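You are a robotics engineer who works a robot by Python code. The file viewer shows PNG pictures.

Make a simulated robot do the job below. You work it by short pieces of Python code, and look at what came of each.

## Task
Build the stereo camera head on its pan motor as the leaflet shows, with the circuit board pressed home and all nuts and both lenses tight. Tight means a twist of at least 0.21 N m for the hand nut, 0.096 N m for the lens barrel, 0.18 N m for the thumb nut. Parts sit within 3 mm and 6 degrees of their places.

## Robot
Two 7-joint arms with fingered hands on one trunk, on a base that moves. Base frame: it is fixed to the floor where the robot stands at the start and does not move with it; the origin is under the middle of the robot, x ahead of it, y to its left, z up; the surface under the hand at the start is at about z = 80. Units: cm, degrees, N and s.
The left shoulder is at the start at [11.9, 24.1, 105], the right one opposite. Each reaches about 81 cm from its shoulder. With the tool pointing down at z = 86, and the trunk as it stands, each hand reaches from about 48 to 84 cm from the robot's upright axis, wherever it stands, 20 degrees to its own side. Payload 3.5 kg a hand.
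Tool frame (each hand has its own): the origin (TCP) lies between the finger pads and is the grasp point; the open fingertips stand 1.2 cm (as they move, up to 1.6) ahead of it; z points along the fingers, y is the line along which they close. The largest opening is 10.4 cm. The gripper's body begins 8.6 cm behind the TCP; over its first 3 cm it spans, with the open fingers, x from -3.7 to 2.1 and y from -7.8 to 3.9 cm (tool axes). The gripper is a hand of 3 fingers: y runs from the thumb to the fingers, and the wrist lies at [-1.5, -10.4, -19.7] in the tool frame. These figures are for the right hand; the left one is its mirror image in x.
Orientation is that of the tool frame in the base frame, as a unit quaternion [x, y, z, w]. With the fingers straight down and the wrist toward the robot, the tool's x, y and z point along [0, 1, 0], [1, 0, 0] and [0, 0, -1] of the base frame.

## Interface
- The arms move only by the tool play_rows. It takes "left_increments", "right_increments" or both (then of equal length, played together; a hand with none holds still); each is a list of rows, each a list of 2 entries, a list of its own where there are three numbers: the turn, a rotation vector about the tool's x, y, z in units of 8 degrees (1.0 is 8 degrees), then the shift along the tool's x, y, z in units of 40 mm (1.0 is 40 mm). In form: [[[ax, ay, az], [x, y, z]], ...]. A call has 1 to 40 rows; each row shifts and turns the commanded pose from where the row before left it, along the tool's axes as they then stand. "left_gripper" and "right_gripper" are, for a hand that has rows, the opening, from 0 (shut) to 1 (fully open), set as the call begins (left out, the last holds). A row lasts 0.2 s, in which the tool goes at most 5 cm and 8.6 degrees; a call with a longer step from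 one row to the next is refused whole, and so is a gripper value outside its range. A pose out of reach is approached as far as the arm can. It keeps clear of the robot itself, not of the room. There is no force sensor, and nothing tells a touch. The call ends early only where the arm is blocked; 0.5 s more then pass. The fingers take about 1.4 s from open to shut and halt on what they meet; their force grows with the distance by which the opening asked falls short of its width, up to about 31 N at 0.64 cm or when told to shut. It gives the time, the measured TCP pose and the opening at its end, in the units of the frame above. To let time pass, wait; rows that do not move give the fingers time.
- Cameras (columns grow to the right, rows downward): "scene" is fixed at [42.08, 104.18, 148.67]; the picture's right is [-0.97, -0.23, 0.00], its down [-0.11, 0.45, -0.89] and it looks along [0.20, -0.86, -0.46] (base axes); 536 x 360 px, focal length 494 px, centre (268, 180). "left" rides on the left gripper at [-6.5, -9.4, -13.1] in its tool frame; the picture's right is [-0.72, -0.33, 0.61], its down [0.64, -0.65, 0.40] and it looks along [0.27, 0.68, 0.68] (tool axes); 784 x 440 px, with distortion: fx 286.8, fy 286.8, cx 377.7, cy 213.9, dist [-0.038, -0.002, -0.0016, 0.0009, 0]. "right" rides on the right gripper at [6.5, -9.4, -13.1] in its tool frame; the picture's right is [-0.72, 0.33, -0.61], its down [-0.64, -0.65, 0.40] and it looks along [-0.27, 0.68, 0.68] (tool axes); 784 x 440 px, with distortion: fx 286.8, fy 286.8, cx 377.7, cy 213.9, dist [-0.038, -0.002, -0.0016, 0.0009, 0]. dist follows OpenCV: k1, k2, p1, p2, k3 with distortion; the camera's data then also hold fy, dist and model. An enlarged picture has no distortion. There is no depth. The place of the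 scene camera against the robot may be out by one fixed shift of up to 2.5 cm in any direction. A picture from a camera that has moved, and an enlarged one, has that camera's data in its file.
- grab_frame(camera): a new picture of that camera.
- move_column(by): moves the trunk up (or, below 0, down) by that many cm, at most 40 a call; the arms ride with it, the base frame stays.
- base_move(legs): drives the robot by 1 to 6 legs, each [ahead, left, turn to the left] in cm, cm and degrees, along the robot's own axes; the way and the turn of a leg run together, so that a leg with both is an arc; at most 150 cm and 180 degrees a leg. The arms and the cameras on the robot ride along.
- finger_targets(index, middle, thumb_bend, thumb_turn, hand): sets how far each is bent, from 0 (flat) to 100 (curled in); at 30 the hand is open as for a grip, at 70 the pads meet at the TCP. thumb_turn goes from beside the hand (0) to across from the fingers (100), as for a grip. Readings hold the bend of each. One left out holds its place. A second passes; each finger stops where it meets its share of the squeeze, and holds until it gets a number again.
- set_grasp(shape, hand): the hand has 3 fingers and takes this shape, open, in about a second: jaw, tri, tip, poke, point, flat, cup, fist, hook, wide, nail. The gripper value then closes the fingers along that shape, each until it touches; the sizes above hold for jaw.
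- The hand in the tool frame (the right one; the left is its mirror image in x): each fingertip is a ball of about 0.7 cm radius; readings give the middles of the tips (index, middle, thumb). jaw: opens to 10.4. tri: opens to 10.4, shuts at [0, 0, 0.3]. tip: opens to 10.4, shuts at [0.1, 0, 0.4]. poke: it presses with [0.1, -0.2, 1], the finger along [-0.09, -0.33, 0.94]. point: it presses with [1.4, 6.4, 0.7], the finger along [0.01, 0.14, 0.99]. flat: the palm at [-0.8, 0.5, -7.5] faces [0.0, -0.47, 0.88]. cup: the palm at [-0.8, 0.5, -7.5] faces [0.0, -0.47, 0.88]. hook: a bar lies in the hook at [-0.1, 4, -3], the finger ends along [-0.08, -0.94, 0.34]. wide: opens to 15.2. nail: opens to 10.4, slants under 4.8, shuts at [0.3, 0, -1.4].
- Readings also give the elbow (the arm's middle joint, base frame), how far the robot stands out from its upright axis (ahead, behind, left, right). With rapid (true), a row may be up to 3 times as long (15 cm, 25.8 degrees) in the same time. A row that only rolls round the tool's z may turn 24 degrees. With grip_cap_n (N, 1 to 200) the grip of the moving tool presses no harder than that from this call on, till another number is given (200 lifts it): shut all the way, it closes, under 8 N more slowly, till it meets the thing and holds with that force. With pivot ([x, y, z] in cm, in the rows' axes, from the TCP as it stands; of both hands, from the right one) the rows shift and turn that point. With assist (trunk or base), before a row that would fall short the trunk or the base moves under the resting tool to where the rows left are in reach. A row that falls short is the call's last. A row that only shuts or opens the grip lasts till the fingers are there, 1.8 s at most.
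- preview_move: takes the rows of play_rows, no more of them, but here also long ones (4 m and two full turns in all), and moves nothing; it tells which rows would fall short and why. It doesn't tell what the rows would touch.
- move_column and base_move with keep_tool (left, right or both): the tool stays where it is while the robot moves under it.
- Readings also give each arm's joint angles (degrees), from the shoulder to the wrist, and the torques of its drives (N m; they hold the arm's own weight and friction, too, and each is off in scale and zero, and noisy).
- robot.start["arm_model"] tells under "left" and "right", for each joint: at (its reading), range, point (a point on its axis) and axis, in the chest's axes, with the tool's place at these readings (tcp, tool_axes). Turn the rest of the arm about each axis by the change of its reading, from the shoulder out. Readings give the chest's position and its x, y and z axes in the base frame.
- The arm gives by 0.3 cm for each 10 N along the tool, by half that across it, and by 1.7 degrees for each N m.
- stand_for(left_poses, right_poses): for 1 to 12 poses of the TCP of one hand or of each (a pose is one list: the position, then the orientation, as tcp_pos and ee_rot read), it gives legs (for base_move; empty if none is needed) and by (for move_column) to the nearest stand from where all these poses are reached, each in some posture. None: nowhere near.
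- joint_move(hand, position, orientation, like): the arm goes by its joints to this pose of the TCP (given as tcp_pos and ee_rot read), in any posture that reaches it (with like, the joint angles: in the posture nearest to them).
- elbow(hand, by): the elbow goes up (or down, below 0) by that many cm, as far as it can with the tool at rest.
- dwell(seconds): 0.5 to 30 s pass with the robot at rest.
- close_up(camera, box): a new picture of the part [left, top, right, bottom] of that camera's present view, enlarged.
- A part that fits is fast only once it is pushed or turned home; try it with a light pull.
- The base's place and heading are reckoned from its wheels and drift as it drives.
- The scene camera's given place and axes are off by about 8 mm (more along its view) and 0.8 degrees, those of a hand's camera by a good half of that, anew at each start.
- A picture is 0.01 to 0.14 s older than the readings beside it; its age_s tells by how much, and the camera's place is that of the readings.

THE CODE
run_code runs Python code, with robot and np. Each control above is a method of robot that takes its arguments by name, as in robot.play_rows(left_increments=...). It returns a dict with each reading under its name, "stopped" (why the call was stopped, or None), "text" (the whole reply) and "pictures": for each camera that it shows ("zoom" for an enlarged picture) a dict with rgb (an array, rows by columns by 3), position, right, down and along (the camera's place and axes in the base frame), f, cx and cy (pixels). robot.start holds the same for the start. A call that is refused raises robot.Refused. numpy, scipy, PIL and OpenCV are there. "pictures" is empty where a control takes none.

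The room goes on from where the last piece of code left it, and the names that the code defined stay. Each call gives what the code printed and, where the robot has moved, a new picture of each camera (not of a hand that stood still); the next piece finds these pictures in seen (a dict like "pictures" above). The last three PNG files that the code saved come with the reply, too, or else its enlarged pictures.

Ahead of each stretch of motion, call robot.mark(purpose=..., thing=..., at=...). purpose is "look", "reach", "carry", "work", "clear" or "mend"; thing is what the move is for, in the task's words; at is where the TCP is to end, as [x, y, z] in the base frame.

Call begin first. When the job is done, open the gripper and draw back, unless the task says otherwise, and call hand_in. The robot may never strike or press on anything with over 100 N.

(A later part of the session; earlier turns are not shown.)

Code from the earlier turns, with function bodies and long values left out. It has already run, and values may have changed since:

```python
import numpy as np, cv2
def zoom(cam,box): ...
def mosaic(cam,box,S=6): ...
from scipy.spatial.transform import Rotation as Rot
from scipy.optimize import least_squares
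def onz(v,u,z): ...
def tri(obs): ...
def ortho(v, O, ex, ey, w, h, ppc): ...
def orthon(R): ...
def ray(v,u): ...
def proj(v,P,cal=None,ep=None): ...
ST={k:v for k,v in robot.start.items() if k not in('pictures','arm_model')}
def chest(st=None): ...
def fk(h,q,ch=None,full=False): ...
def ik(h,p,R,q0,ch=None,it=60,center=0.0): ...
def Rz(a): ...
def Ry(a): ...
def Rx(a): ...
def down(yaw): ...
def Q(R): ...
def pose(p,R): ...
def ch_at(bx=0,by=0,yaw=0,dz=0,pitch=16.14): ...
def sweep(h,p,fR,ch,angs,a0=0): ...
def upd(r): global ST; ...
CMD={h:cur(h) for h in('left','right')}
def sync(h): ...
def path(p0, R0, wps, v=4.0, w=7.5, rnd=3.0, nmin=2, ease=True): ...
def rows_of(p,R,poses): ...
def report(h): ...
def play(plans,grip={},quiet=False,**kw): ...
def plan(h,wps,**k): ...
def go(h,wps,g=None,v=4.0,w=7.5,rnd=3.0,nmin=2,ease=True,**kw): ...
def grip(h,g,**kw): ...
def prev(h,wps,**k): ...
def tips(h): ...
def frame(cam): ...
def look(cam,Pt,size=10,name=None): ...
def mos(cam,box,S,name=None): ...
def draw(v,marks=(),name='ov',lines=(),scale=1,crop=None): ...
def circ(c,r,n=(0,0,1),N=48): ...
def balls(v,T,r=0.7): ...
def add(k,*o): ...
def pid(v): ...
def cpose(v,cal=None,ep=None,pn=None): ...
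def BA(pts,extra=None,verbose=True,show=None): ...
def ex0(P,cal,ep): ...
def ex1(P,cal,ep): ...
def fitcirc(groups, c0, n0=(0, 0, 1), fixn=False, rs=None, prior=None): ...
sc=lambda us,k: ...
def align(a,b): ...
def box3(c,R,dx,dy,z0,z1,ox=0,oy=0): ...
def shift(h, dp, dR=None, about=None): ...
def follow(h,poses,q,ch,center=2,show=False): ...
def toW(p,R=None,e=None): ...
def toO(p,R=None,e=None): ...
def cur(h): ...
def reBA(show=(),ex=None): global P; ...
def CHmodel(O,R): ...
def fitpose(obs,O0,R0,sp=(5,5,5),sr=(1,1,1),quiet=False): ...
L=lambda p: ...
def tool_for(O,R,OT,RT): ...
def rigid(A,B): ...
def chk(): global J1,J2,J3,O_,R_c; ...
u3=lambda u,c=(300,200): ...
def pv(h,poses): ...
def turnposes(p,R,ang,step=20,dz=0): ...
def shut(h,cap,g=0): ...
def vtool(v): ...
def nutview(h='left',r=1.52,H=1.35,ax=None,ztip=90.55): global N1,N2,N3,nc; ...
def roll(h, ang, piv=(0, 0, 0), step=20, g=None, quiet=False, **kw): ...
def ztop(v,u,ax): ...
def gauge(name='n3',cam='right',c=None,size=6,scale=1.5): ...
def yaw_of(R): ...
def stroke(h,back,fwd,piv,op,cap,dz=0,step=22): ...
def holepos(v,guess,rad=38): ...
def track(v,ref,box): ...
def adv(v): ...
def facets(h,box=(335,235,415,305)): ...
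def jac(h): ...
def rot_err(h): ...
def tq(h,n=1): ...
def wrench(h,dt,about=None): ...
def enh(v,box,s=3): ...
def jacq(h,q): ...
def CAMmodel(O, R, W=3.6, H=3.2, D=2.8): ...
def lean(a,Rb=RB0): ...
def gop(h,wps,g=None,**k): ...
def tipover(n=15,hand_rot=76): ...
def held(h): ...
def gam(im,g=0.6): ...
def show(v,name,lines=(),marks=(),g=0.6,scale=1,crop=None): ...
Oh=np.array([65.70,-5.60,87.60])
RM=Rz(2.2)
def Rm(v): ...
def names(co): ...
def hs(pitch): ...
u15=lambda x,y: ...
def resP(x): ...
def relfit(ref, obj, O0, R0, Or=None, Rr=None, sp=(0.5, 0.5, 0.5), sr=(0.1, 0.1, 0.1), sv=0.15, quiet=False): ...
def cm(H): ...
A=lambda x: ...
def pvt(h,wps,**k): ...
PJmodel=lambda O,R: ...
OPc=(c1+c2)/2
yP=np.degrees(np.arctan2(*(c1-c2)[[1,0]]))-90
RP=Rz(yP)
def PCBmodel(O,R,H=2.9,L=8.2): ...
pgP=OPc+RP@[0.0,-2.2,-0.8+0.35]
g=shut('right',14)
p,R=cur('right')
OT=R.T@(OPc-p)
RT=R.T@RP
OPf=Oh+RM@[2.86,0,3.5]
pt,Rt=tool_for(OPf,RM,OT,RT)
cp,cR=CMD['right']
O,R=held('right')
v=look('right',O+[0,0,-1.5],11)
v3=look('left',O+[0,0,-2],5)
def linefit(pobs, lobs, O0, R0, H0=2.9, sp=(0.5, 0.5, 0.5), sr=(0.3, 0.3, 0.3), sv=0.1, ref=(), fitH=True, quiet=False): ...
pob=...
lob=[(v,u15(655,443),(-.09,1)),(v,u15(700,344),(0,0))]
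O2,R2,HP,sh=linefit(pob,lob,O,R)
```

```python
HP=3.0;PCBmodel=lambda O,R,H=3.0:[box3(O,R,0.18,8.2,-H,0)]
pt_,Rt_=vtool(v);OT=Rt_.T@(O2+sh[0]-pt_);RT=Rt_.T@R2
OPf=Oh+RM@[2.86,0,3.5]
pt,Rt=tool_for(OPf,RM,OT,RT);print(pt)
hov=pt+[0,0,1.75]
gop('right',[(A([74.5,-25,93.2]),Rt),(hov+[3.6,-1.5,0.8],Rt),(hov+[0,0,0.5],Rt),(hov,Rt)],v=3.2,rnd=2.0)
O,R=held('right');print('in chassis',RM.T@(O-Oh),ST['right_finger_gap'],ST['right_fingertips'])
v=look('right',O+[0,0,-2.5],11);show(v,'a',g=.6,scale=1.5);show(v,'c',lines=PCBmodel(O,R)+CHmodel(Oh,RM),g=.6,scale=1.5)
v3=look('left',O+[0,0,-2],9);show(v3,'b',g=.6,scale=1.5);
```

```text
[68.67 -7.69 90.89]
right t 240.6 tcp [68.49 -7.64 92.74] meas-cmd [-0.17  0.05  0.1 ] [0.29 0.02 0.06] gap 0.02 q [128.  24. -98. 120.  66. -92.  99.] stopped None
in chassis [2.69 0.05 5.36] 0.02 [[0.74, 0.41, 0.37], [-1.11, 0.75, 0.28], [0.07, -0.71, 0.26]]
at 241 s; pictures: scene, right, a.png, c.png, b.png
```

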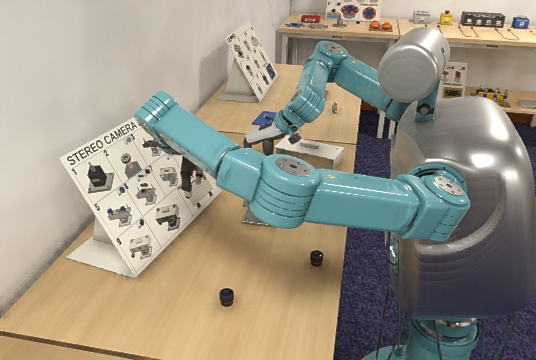

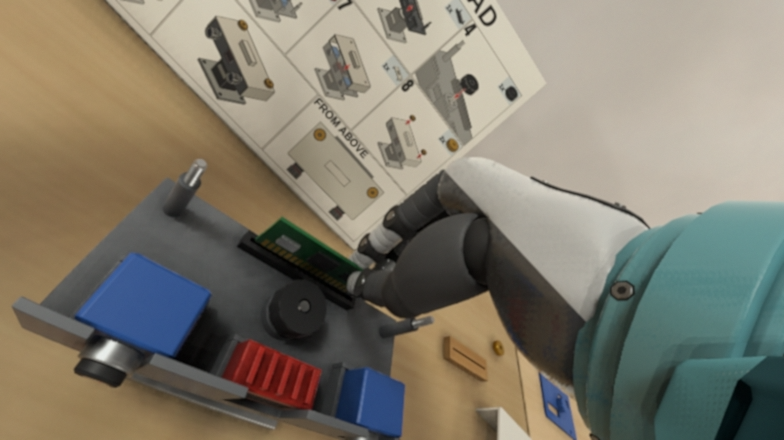

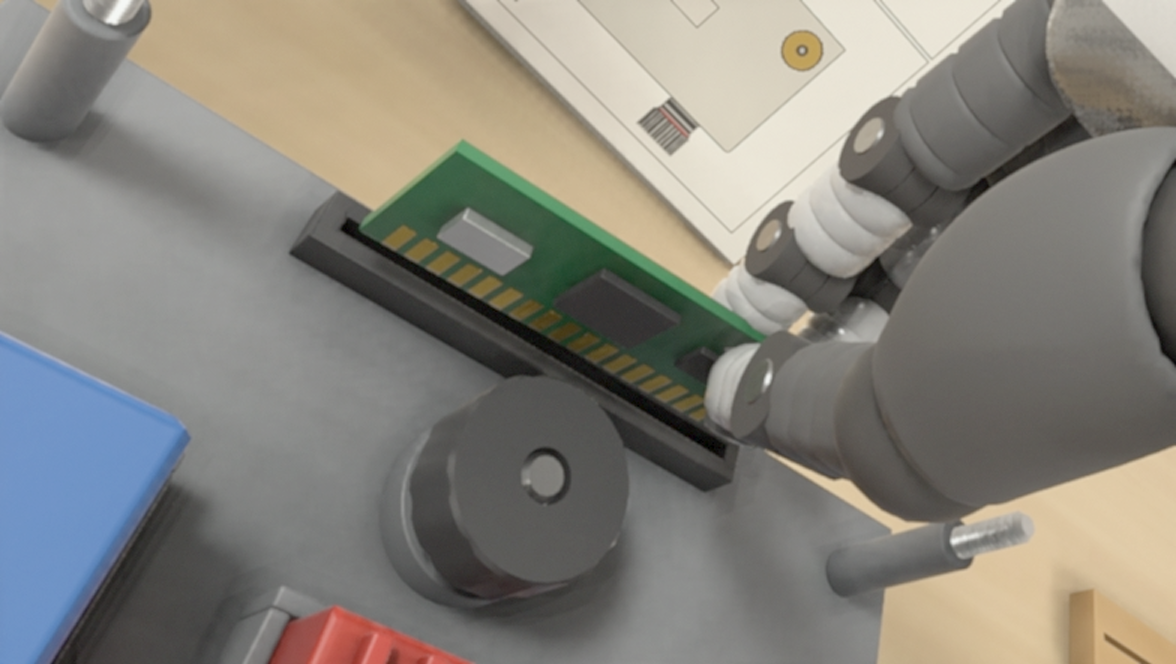

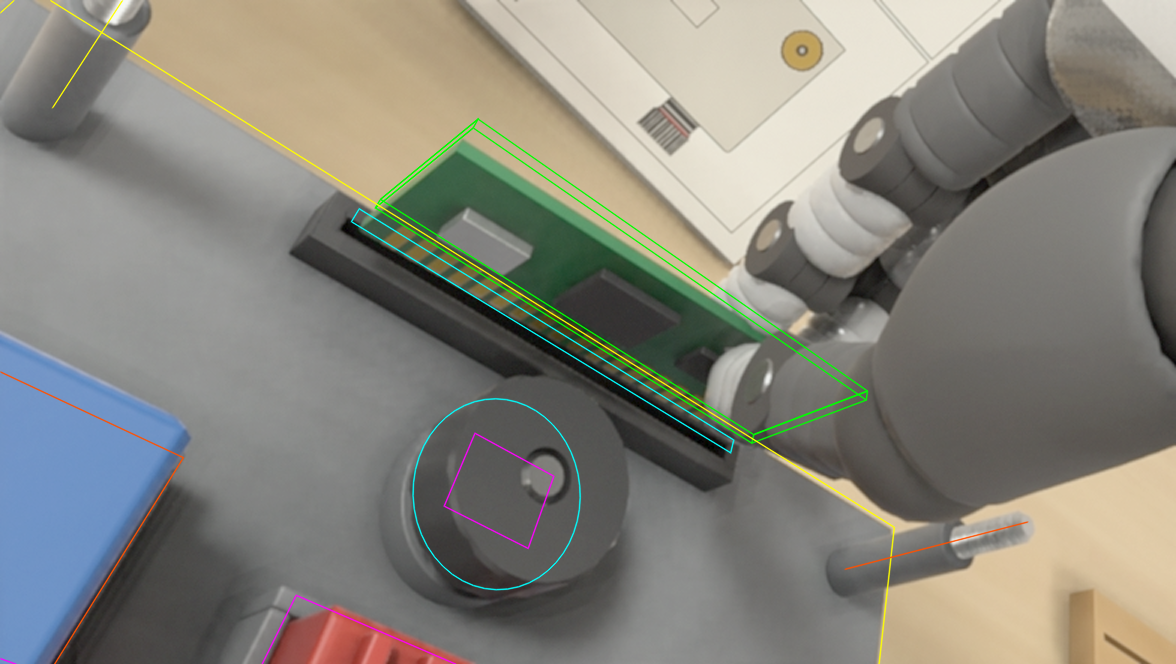

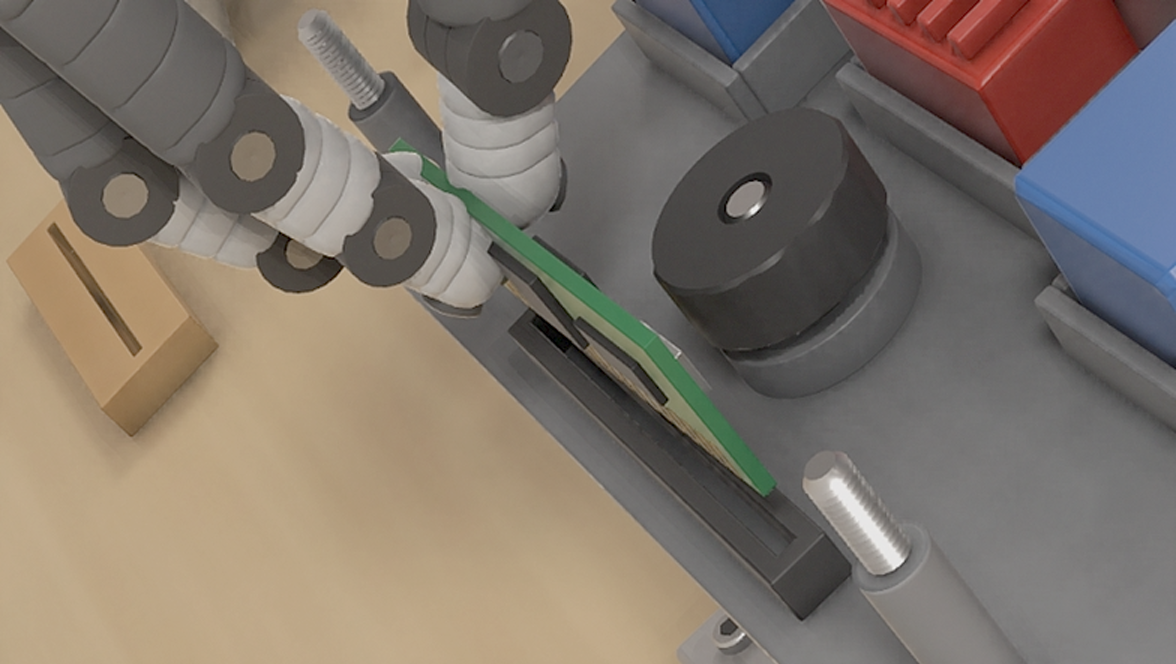

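```python
v=look('right',Oh+RM@[2.86,0,2.2],7.5)
w=dict(v);w['rgb']=gam(v['rgb'],0.45);draw(w,name='a',scale=1.5)
v3=look('left',Oh+RM@[2.86,0,2.8],6.5)
w=dict(v3);w['rgb']=gam(v3['rgb'],0.45);draw(w,name='b',scale=1.5);
```

```text
at 241 s; pictures: a.png, b.png
```

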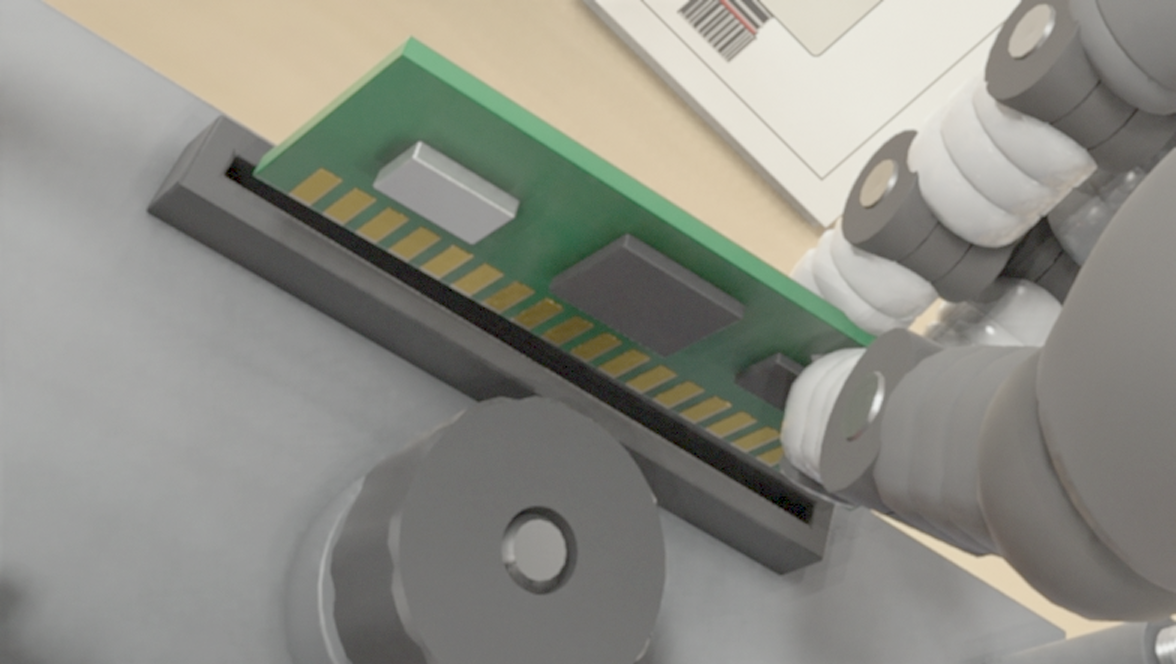

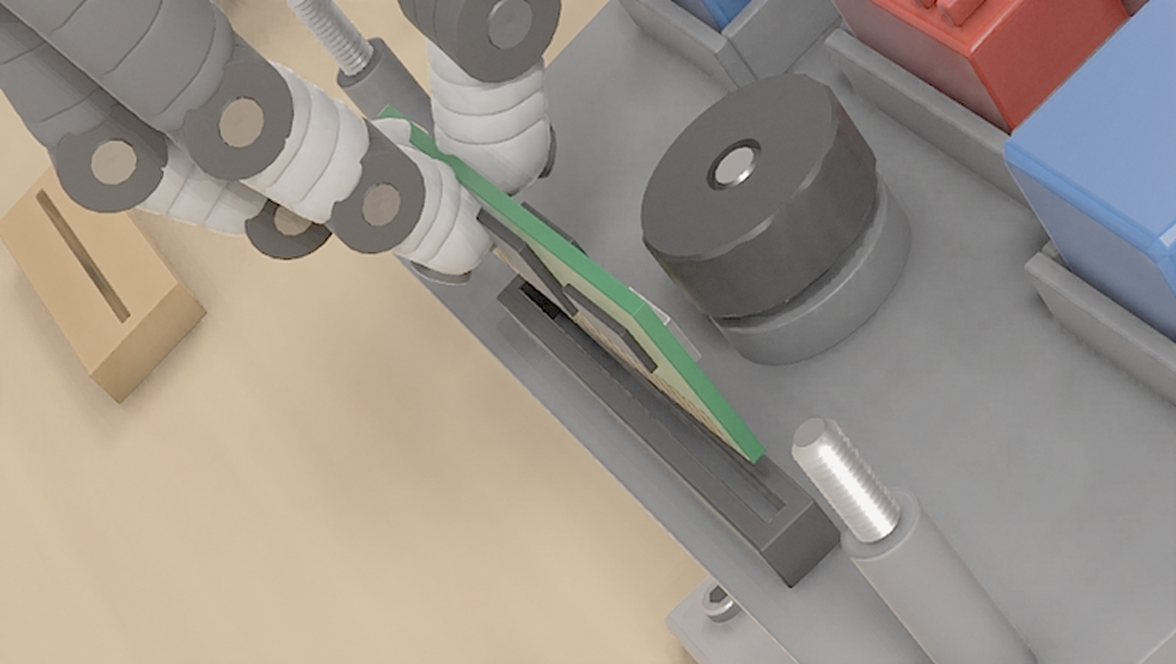

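```python
ref=[(v,u15(224,173),(2.72,4.21,1.48)),(v,u15(237,154),(3.0,4.21,1.48)),(v,u15(808,523),(2.72,-4.21,1.48)),(v,u15(181,181),(2.38,4.53,1.48)),(v,u15(224,115),(3.35,4.53,1.48)),(v,u15(823,558),(2.38,-4.53,1.48)),
 (v3,u15(768,524),(3.0,4.21,1.48)),(v3,u15(785,505),(2.72,4.21,1.48)),(v3,u15(519,289),(3.0,-4.21,1.48)),(v3,u15(761,551),(3.35,4.53,1.48)),(v3,u15(814,498),(2.38,4.53,1.48)),(v3,u15(497,296),(3.35,-4.53,1.48))]
t=0.1
pob=[(v,u15(403,54),(-t,4.1,0)),(v,u15(412,37),(t,4.1,0)),(v,u15(254,176),(-t,4.1,1)),(v3,u15(633,315),(t,4.1,0)),(v3,u15(645,303),(-t,4.1,0)),(v3,u15(754,463),(t,4.1,1)),(v3,u15(766,452),(-t,4.1,1)),(v3,u15(389,104),(-t,-4.1,0))]
lob=[(v,u15(770,466),(-t,1)),(v,u15(860,343),(-t,0)),(v3,u15(497,251),(t,1))]
O2,R2,HP,sh=linefit(pob,lob,O,R,H0=3.0,ref=ref,sv=.15)
def rep(O2,R2,HP=3.0):
    print('top',RM.T@(O2-Oh),'bottom ends',RM.T@(O2+R2@[0,4.1,-HP]-Oh),RM.T@(O2+R2@[0,-4.1,-HP]-Oh),'rot',np.degrees(Rot.from_matrix(RM.T@R2).as_rotvec()))
rep(O2,R2,HP)
SL=[box3(Oh+RM@[2.86,0,1.48],RM,.28,8.42,0,0),box3(Oh+RM@[2.865,0,1.48],RM,.97,9.06,-1,0)]
w=dict(v);w['rgb']=gam(v['rgb'],0.45);draw(w,name='a',scale=1.5,lines=[l+sh[0] for l in PCBmodel(O2,R2,HP)+SL])
w=dict(v3);w['rgb']=gam(v3['rgb'],0.45);draw(w,name='b',scale=1.5,lines=[l+sh[1] for l in PCBmodel(O2,R2,HP)+SL]);
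```

```text
res [0.   0.01 0.02 0.01 0.03 0.05 0.03 0.05 0.05 0.04 0.03 0.02 0.01 0.01 0.02 0.01 0.   0.01 0.   0.04] [ 0.    0.02 -0.  ] H 3.0539202659258584 shifts [[-0.15  0.07 -0.12]
 [-0.09  0.16  0.06]] sd [0.02 0.03 0.04] [0.3  0.49 0.19]
top [ 2.68 -0.03  5.3 ] bottom ends [2.52 4.06 2.23] [ 2.82 -4.14  2.26] rot [-0.23  0.13  2.1 ]
at 241 s; pictures: a.png, b.png
```

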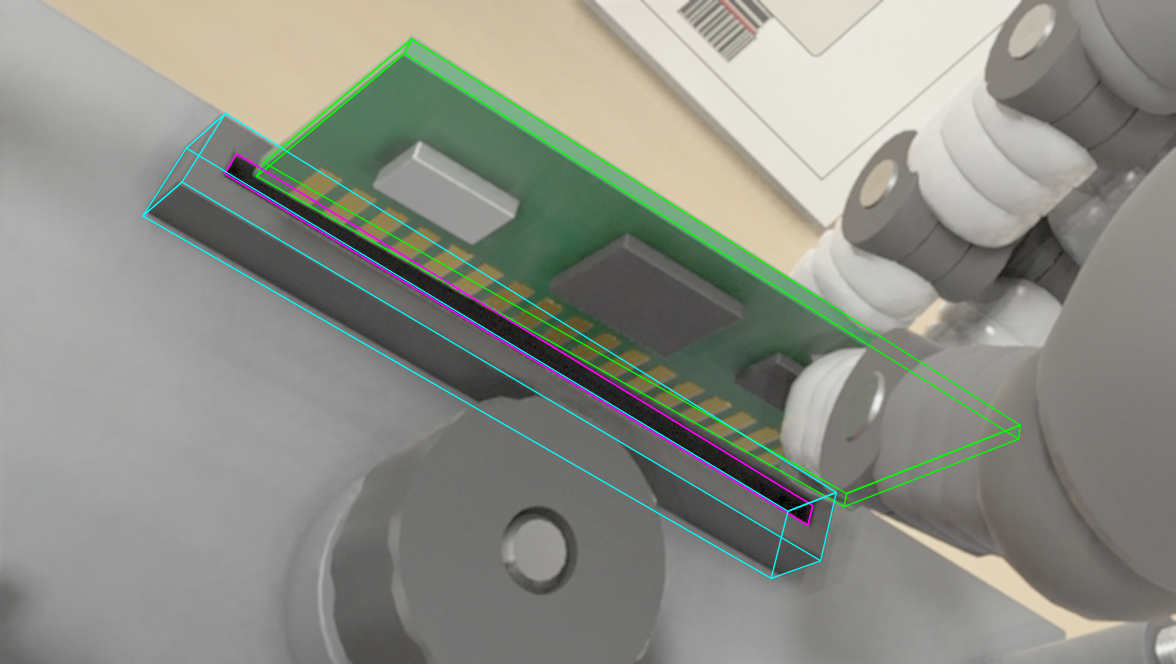

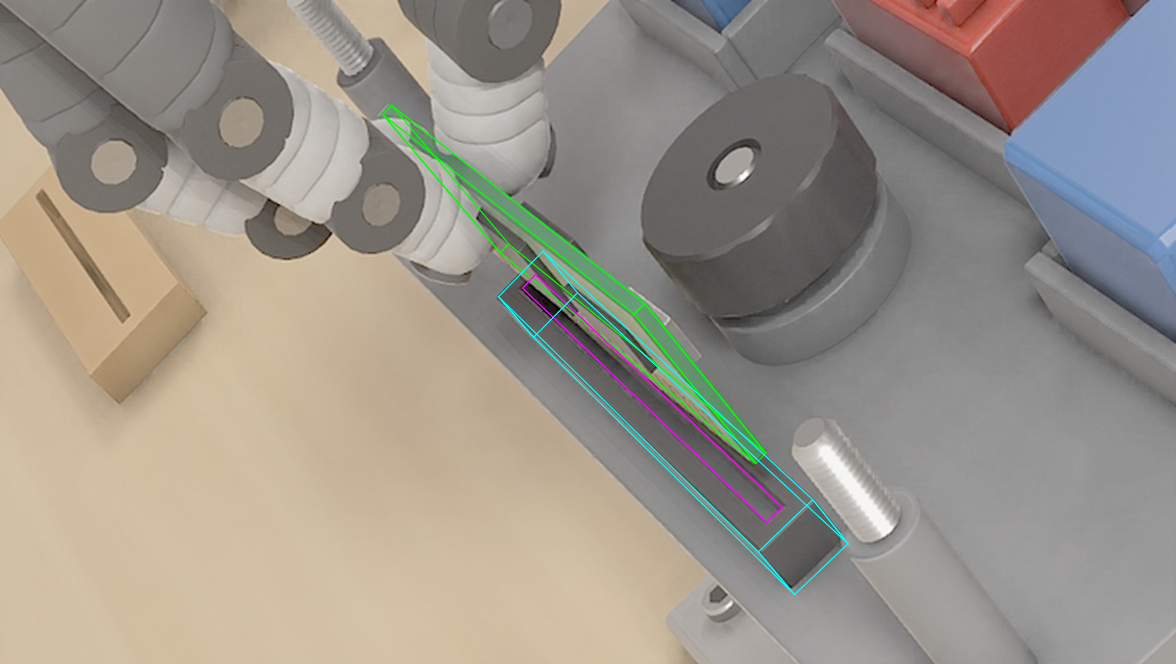

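```python
bc=O2+R2@[0,0,-HP]
Rd=RM@Rx(1.6)
p_,R_=shift('right',Oh+RM@[2.86,0,1.78]-bc,Rd@R2.T,about=bc)
gop('right',[(p_,R_)],v=0.3)
p,R=cur('right')
O=Oh+RM@[2.86,0,1.78]+Rd@[0,0,HP];R=Rd
def two():
    global v,v3
    v=look('right',Oh+RM@[2.86,0,2.2],7.5)
    w=dict(v);w['rgb']=gam(v['rgb'],0.45);draw(w,name='a',scale=1.5)
    v3=look('left',Oh+RM@[2.86,0,2.8],6.5)
    w=dict(v3);w['rgb']=gam(v3['rgb'],0.45);draw(w,name='b',scale=1.5)
two();print(ST['right_fingertips'])
```

```text
right t 241.4 tcp [68.73 -7.66 92.16] meas-cmd [-0.04  0.08  0.05] [-0.17 -0.26  0.2 ] gap 0.02 q [127.  25. -99. 120.  65. -92. 101.] stopped None
[[0.74, 0.41, 0.37], [-1.11, 0.75, 0.28], [0.07, -0.71, 0.26]]
at 241 s; pictures: scene, right, a.png, b.png
```

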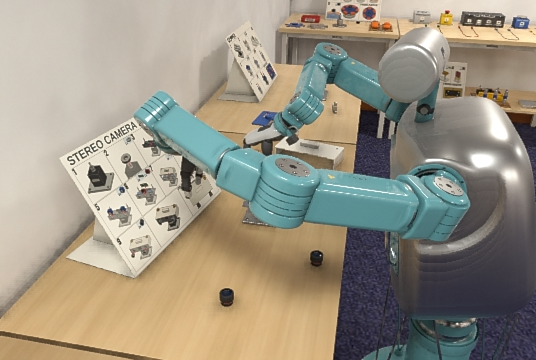

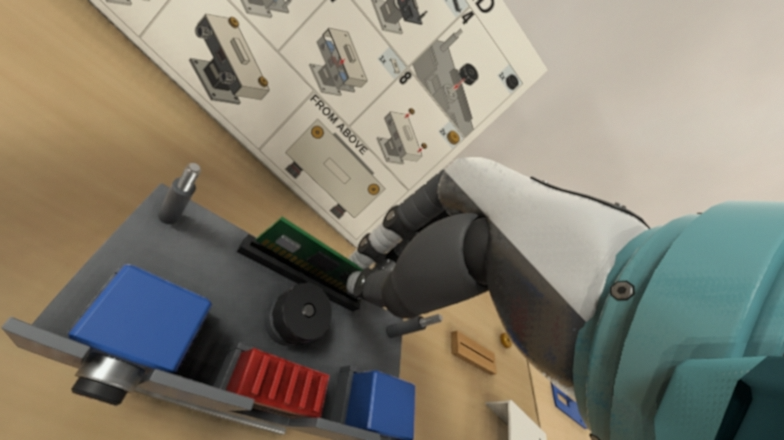

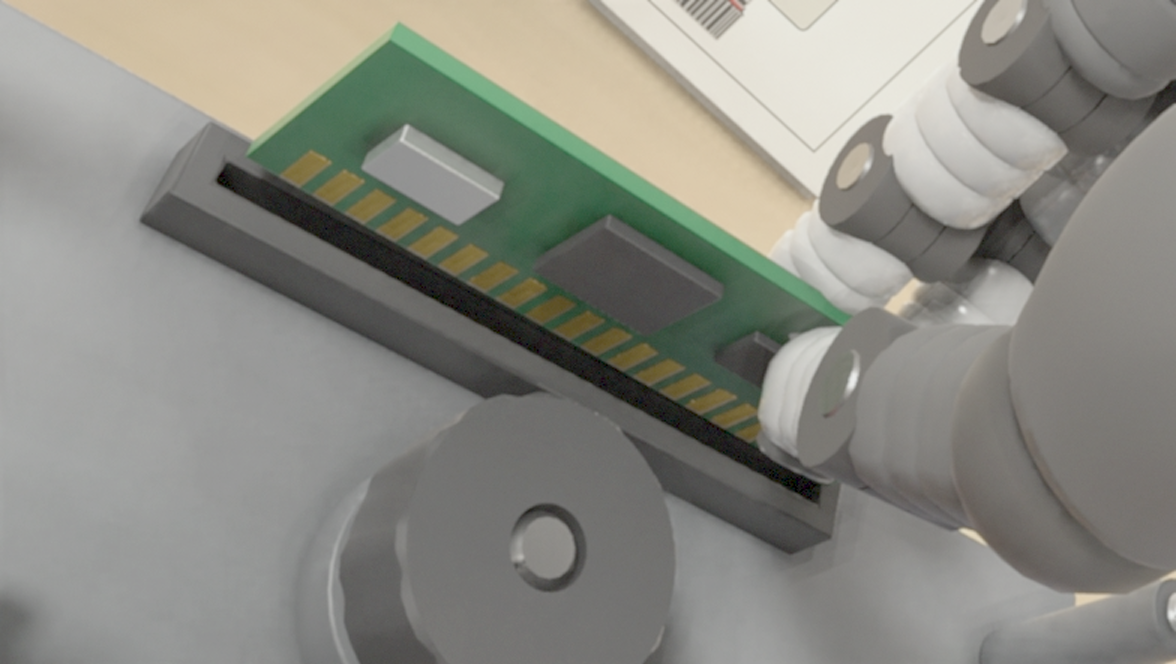

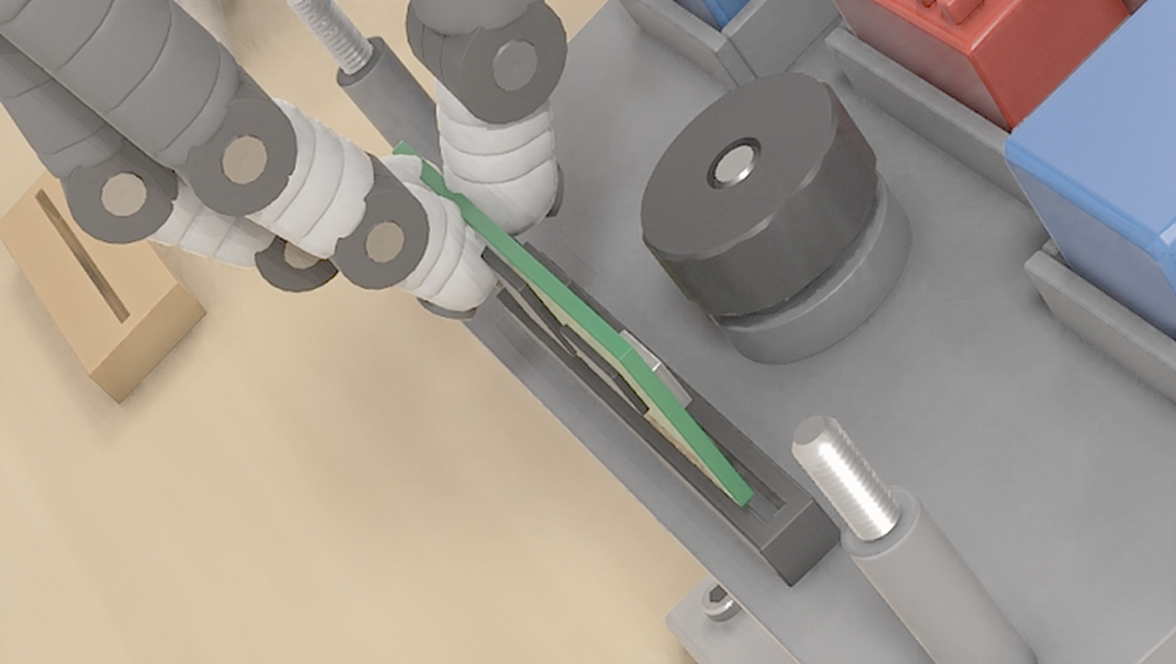

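```python
refL=lambda v3:[(v3,u15(768,523),(3.0,4.21,1.48)),(v3,u15(785,504),(2.72,4.21,1.48)),(v3,u15(761,550),(3.35,4.53,1.48)),(v3,u15(814,497),(2.38,4.53,1.48)),(v3,u15(497,295),(3.35,-4.53,1.48))]
ref=[(v,u15(216,182),(2.72,4.21,1.48)),(v,u15(227,162),(3.0,4.21,1.48)),(v,u15(818,505),(2.72,-4.21,1.48)),(v,u15(171,192),(2.38,4.53,1.48)),(v,u15(212,122),(3.35,4.53,1.48)),(v,u15(832,538),(2.38,-4.53,1.48))]+refL(v3)
pob=[(v,u15(390,40),(-t,4.1,0)),(v,u15(399,22),(t,4.1,0)),(v,u15(245,157),(-t,4.1,1)),(v3,u15(620,363),(t,4.1,0)),(v3,u15(632,350),(-t,4.1,0)),(v3,u15(742,506),(t,4.1,1)),(v3,u15(754,495),(-t,4.1,1)),(v3,u15(403,141),(-t,-4.1,0))]
lob=[(v,u15(748,444),(-t,1)),(v,u15(840,325),(-t,0)),(v3,u15(560,345),(t,1))]
O2,R2,HP_,sh=linefit(pob,lob,O,R,H0=3.05,ref=ref,sv=.15)
rep(O2,R2,HP_)
w=dict(v);w['rgb']=gam(v['rgb'],0.45);draw(w,name='a',scale=1.5,lines=[l+sh[0] for l in PCBmodel(O2,R2,HP_)+SL])
w=dict(v3);w['rgb']=gam(v3['rgb'],0.45);draw(w,name='b',scale=3,crop=(900,480,1750,1200));
```

```text
res [0.01 0.01 0.04 0.01 0.02 0.06 0.04 0.04 0.04 0.02 0.02 0.01 0.02 0.02 0.03 0.02 0.04 0.04 0.06] [ 0.04  0.02 -0.07] H 3.0543523423005414 shifts [[-0.15  0.14 -0.02]
 [-0.1   0.15  0.07]] sd [0.03 0.03 0.04] [0.31 0.49 0.22]
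top [ 3.04 -0.07  4.78] bottom ends [3.04 4.1  1.83] [ 3.1  -4.09  1.62] rot [ 1.5  -0.5   0.39]
at 241 s; pictures: a.png, b.png
```

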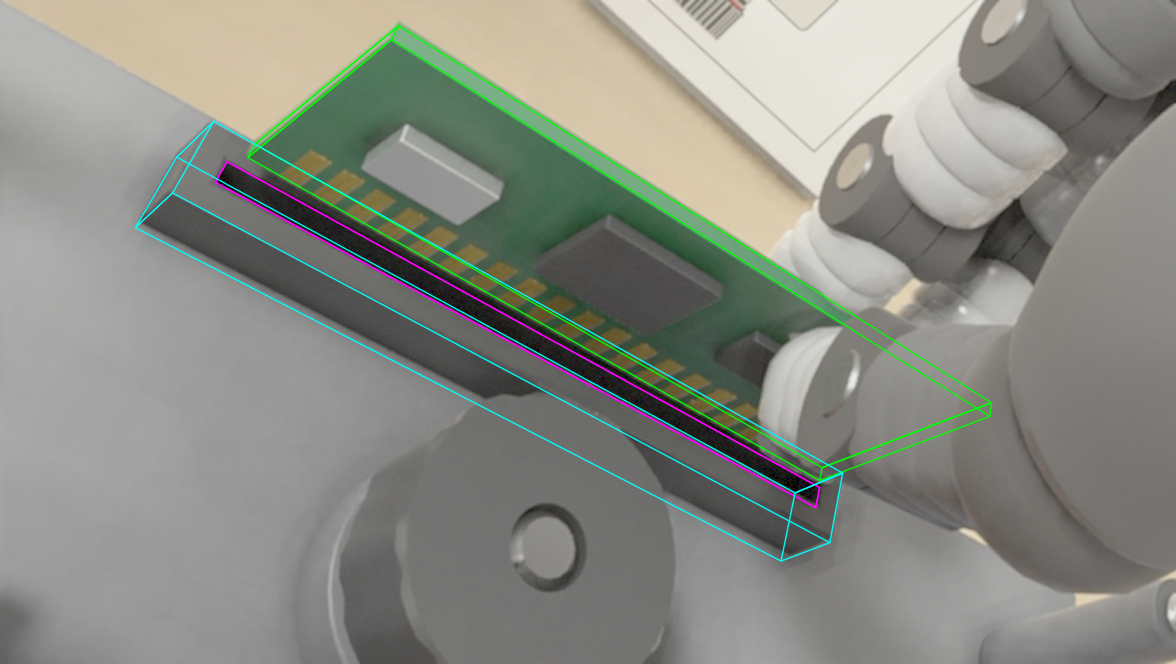

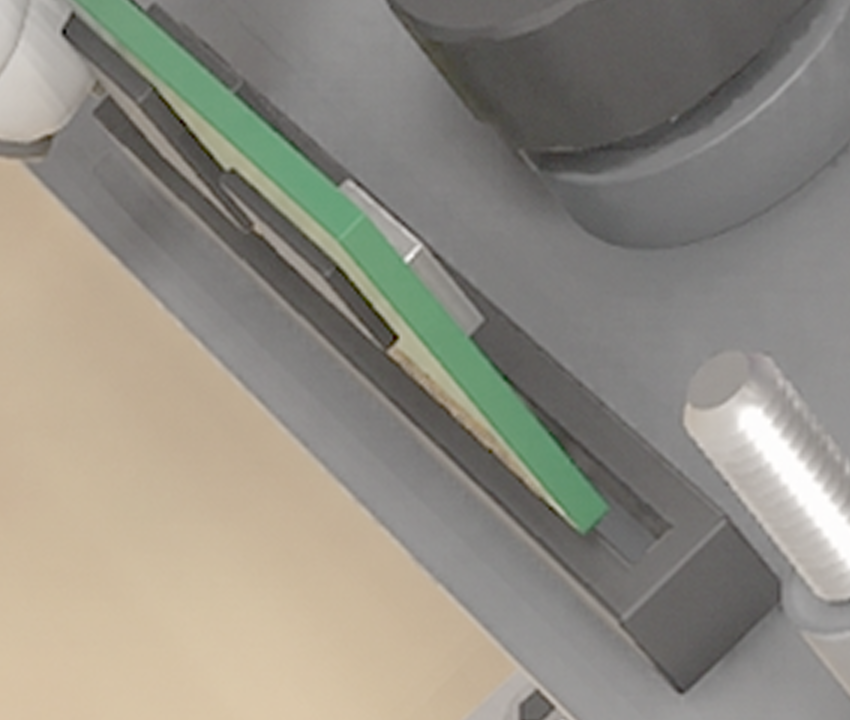

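```python
bc=O2+R2@[0,0,-HP_]
dp=RM@[-0.19,0,-0.05]
p_,R_=shift('right',dp,Rz(-0.3),about=bc)
gop('right',[(p_,R_)],v=0.3)
O=O2+dp;R=R2
two();print(ST['right_fingertips'])
```

```text
right t 242.1 tcp [68.59 -7.78 92.14] meas-cmd [ 0.02 -0.04  0.08] [-0.06 -0.03  0.17] gap 0.02 q [127.  25. -99. 120.  65. -92. 102.] stopped None
[[0.57, 0.33, 0.39], [-1.11, 0.75, 0.28], [0.07, -0.71, 0.26]]
at 242 s; pictures: scene, a.png, b.png
```

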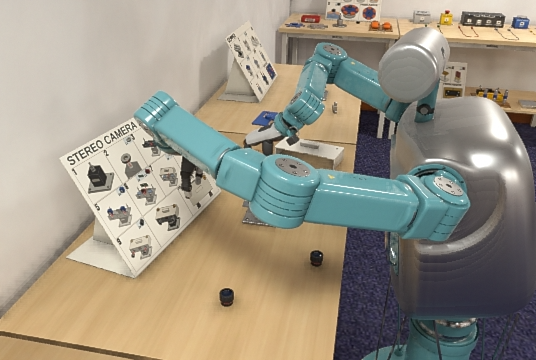

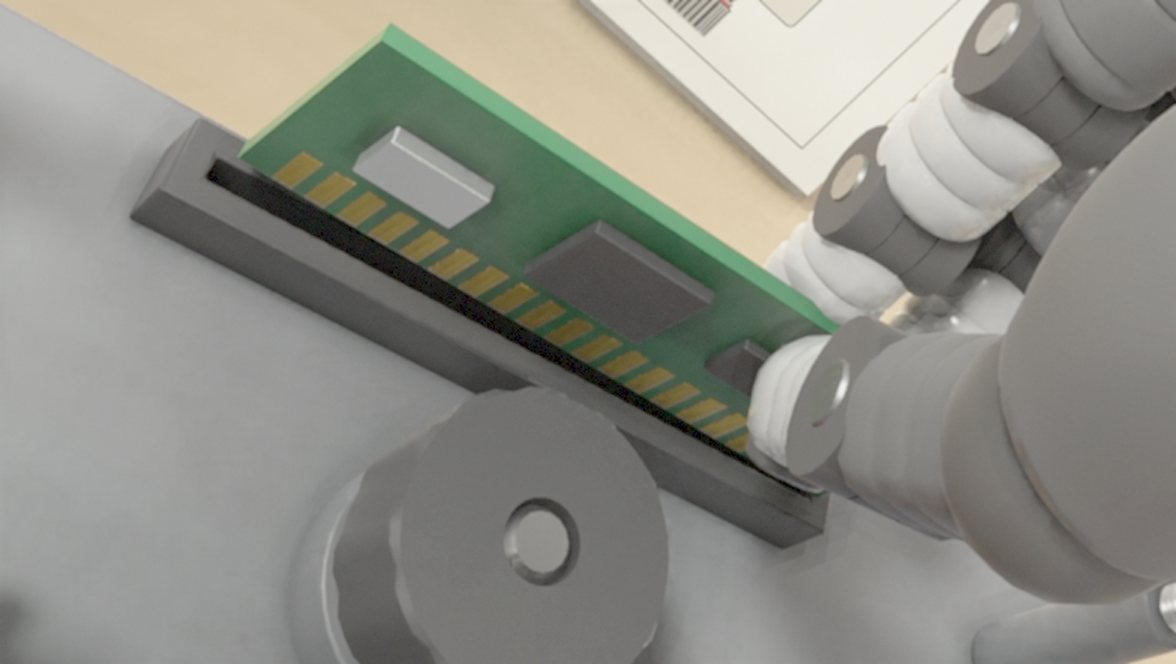

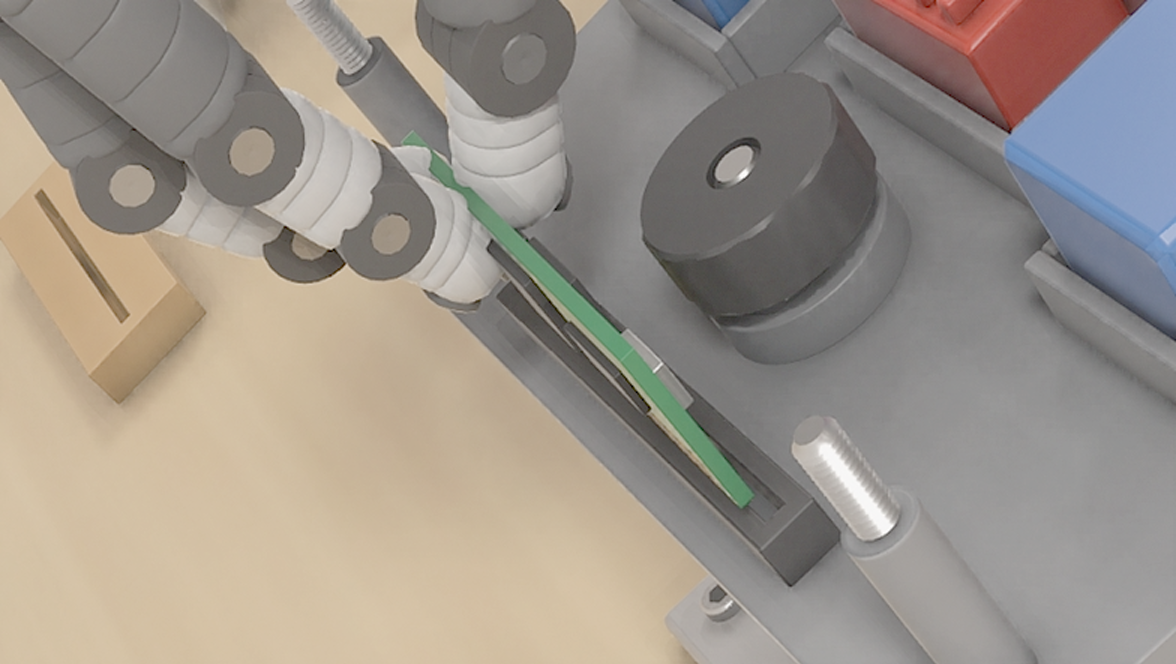

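```python
ref=[(v,u15(206,179),(2.72,4.21,1.48)),(v,u15(217,158),(3.0,4.21,1.48)),(v,u15(160,189),(2.38,4.53,1.48)),(v,u15(200,117),(3.35,4.53,1.48)),(v,u15(824,532),(2.38,-4.53,1.48))]+refL(v3)
pob=[(v,u15(381,41),(-t,4.1,0)),(v,u15(391,23),(t,4.1,0)),(v,u15(238,158),(-t,4.1,1)),(v3,u15(620,363),(t,4.1,0)),(v3,u15(632,350),(-t,4.1,0)),(v3,u15(742,506),(t,4.1,1)),(v3,u15(754,495),(-t,4.1,1)),(v3,u15(413,131),(-t,-4.1,0))]
lob=[(v,u15(740,454),(-t,1)),(v,u15(830,334),(-t,0))]
O2,R2,HP_,sh=linefit(pob,lob,O,R,H0=3.05,ref=ref,sv=.15)
rep(O2,R2,HP_)
w=dict(v3);w['rgb']=gam(v3['rgb'],0.45);draw(w,name='b',scale=3,crop=(750,200,1750,1200));
```

```text
res [0.02 0.01 0.02 0.02 0.07 0.03 0.04 0.03 0.02 0.02 0.03 0.01 0.03 0.02 0.01 0.01 0.01 0.04] [0.   0.02] H 3.0120721056472215 shifts [[-0.11  0.24 -0.09]
 [-0.11  0.14  0.06]] sd [0.03 0.03 0.04] [0.33 0.57 0.25]
top [ 2.92 -0.12  4.75] bottom ends [3.01 4.04 1.82] [ 2.82 -4.15  1.66] rot [ 1.14  0.2  -1.36]
at 242 s; pictures: b.png
```

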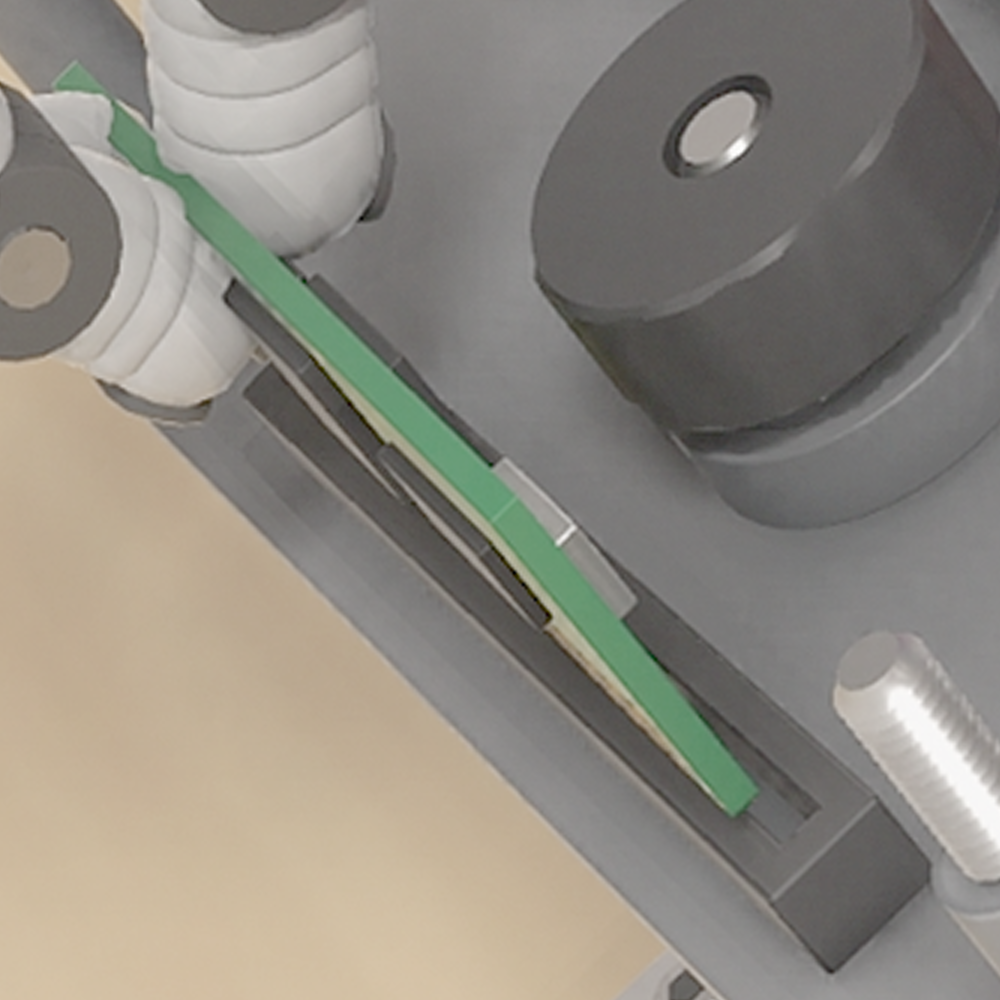

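```python
cB=O2+R2@[0,-4.1,-HP_]
dp=RM@[0.03,0.07,-0.5]
dR=Rz(1.0)@RM@Rx(2.3)@RM.T
p1,R1=shift('right',dp*[1,1,0],dR,about=cB)
t0=tq('right')
gop('right',[(p1,R1),(p1+[0,0,-0.5],R1)],v=0.2,w=1.5,rnd=0.01)
wrench('right',tq('right')-t0)
O=cB+dp+dR@(O2-cB);R=dR@R2
two();print(ST['right_fingertips'])
```

```text
right t 243.5 tcp [68.43 -7.7  91.67] meas-cmd [-0.14  0.09  0.04] [ 0.11 -0.22  0.17] gap 0.02 q [126.  27. -98. 122.  64. -90. 102.] stopped None
F [ 0.13 -0.12 -1.72] M [-0.02  0.02  0.03] twist about tool z -0.03 +- 0.09 res [-0.2  -0.05  0.17 -0.05  0.   -0.03 -0.  ]
[[0.57, 0.33, 0.39], [-1.11, 0.75, 0.28], [0.07, -0.71, 0.26]]
at 244 s; pictures: scene, right, a.png, b.png
```

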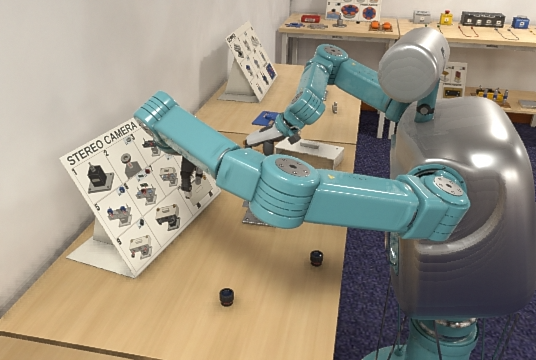

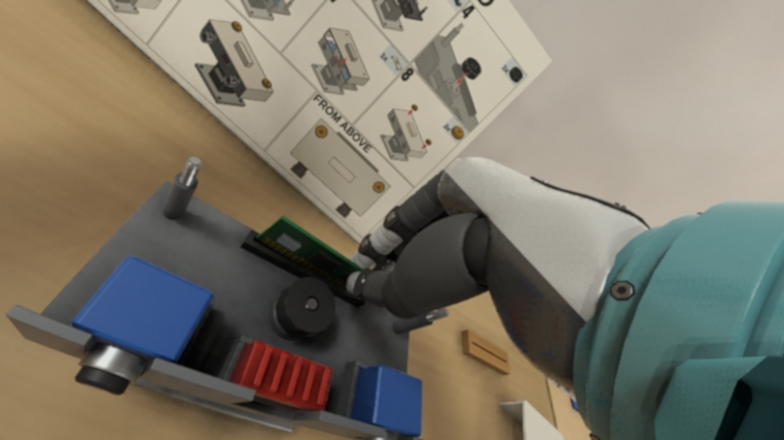

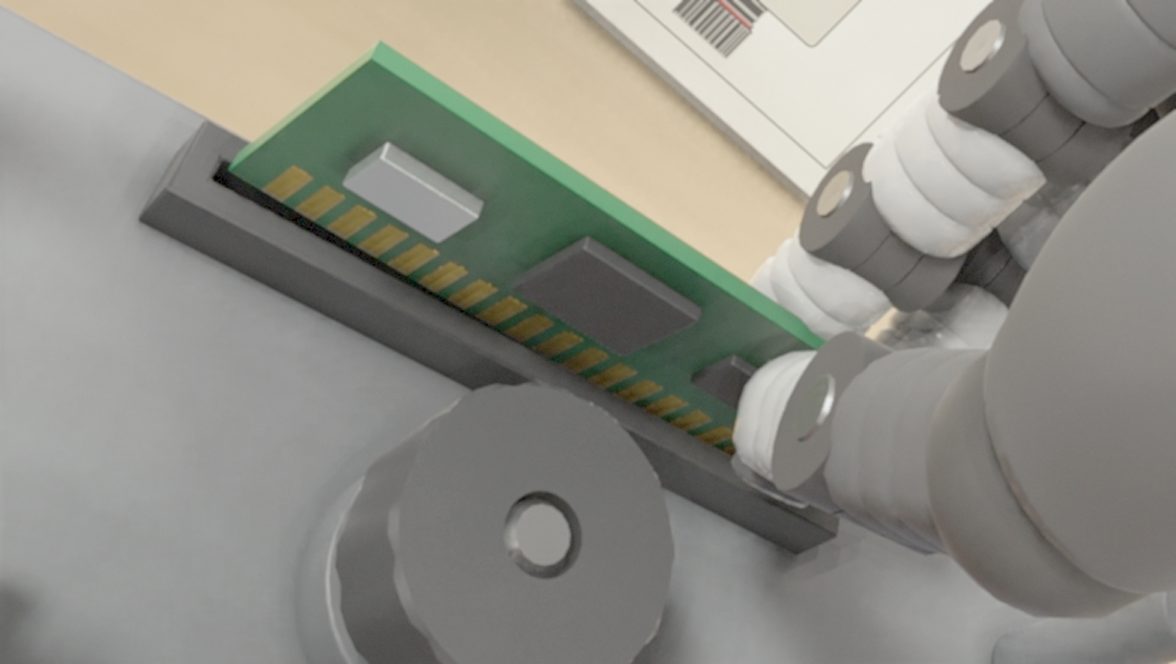

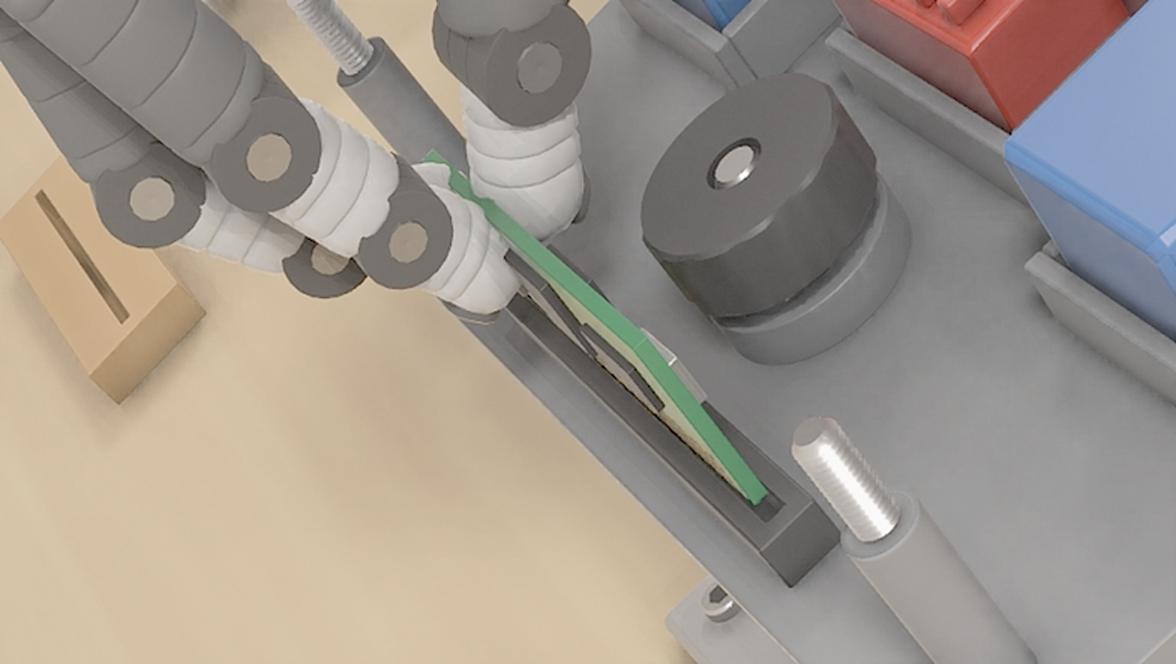

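```python
cB=O+R@[0,-4.1,-3.03]
dR=RM@Rx(-3.3)@RM.T
p1,R1=shift('right',RM@[0.03,0,-0.1],dR,about=cB)
gop('right',[(p1,R1),(p1+[0,0,-0.3],R1)],v=0.2,w=1.5,rnd=0.01)
wrench('right',tq('right')-t0)
O=cB+[0,0,-0.4]+dR@(O-cB);R=dR@R;rep(O,R)
two();print(ST['right_fingertips'])
```

```text
right t 244.9 tcp [68.57 -7.63 91.11] meas-cmd [-0.02 -0.   -0.01] [-0.08 -0.11  0.11] gap 0.02 q [126.  24. -99. 120.  64. -92. 102.] stopped None
F [ 1.23  0.53 -1.89] M [-0.13 -0.   -0.05] twist about tool z 0.04 +- 0.09 res [-0.13 -0.5   0.09 -0.17  0.01 -0.09 -0.  ]
top [2.89 0.01 3.78] bottom ends [2.9  4.12 0.79] [ 2.85 -4.08  0.77] rot [ 0.13  0.25 -0.37]
[[0.57, 0.33, 0.39], [-1.11, 0.75, 0.28], [0.07, -0.71, 0.26]]
at 245 s; pictures: scene, right, a.png, b.png
```

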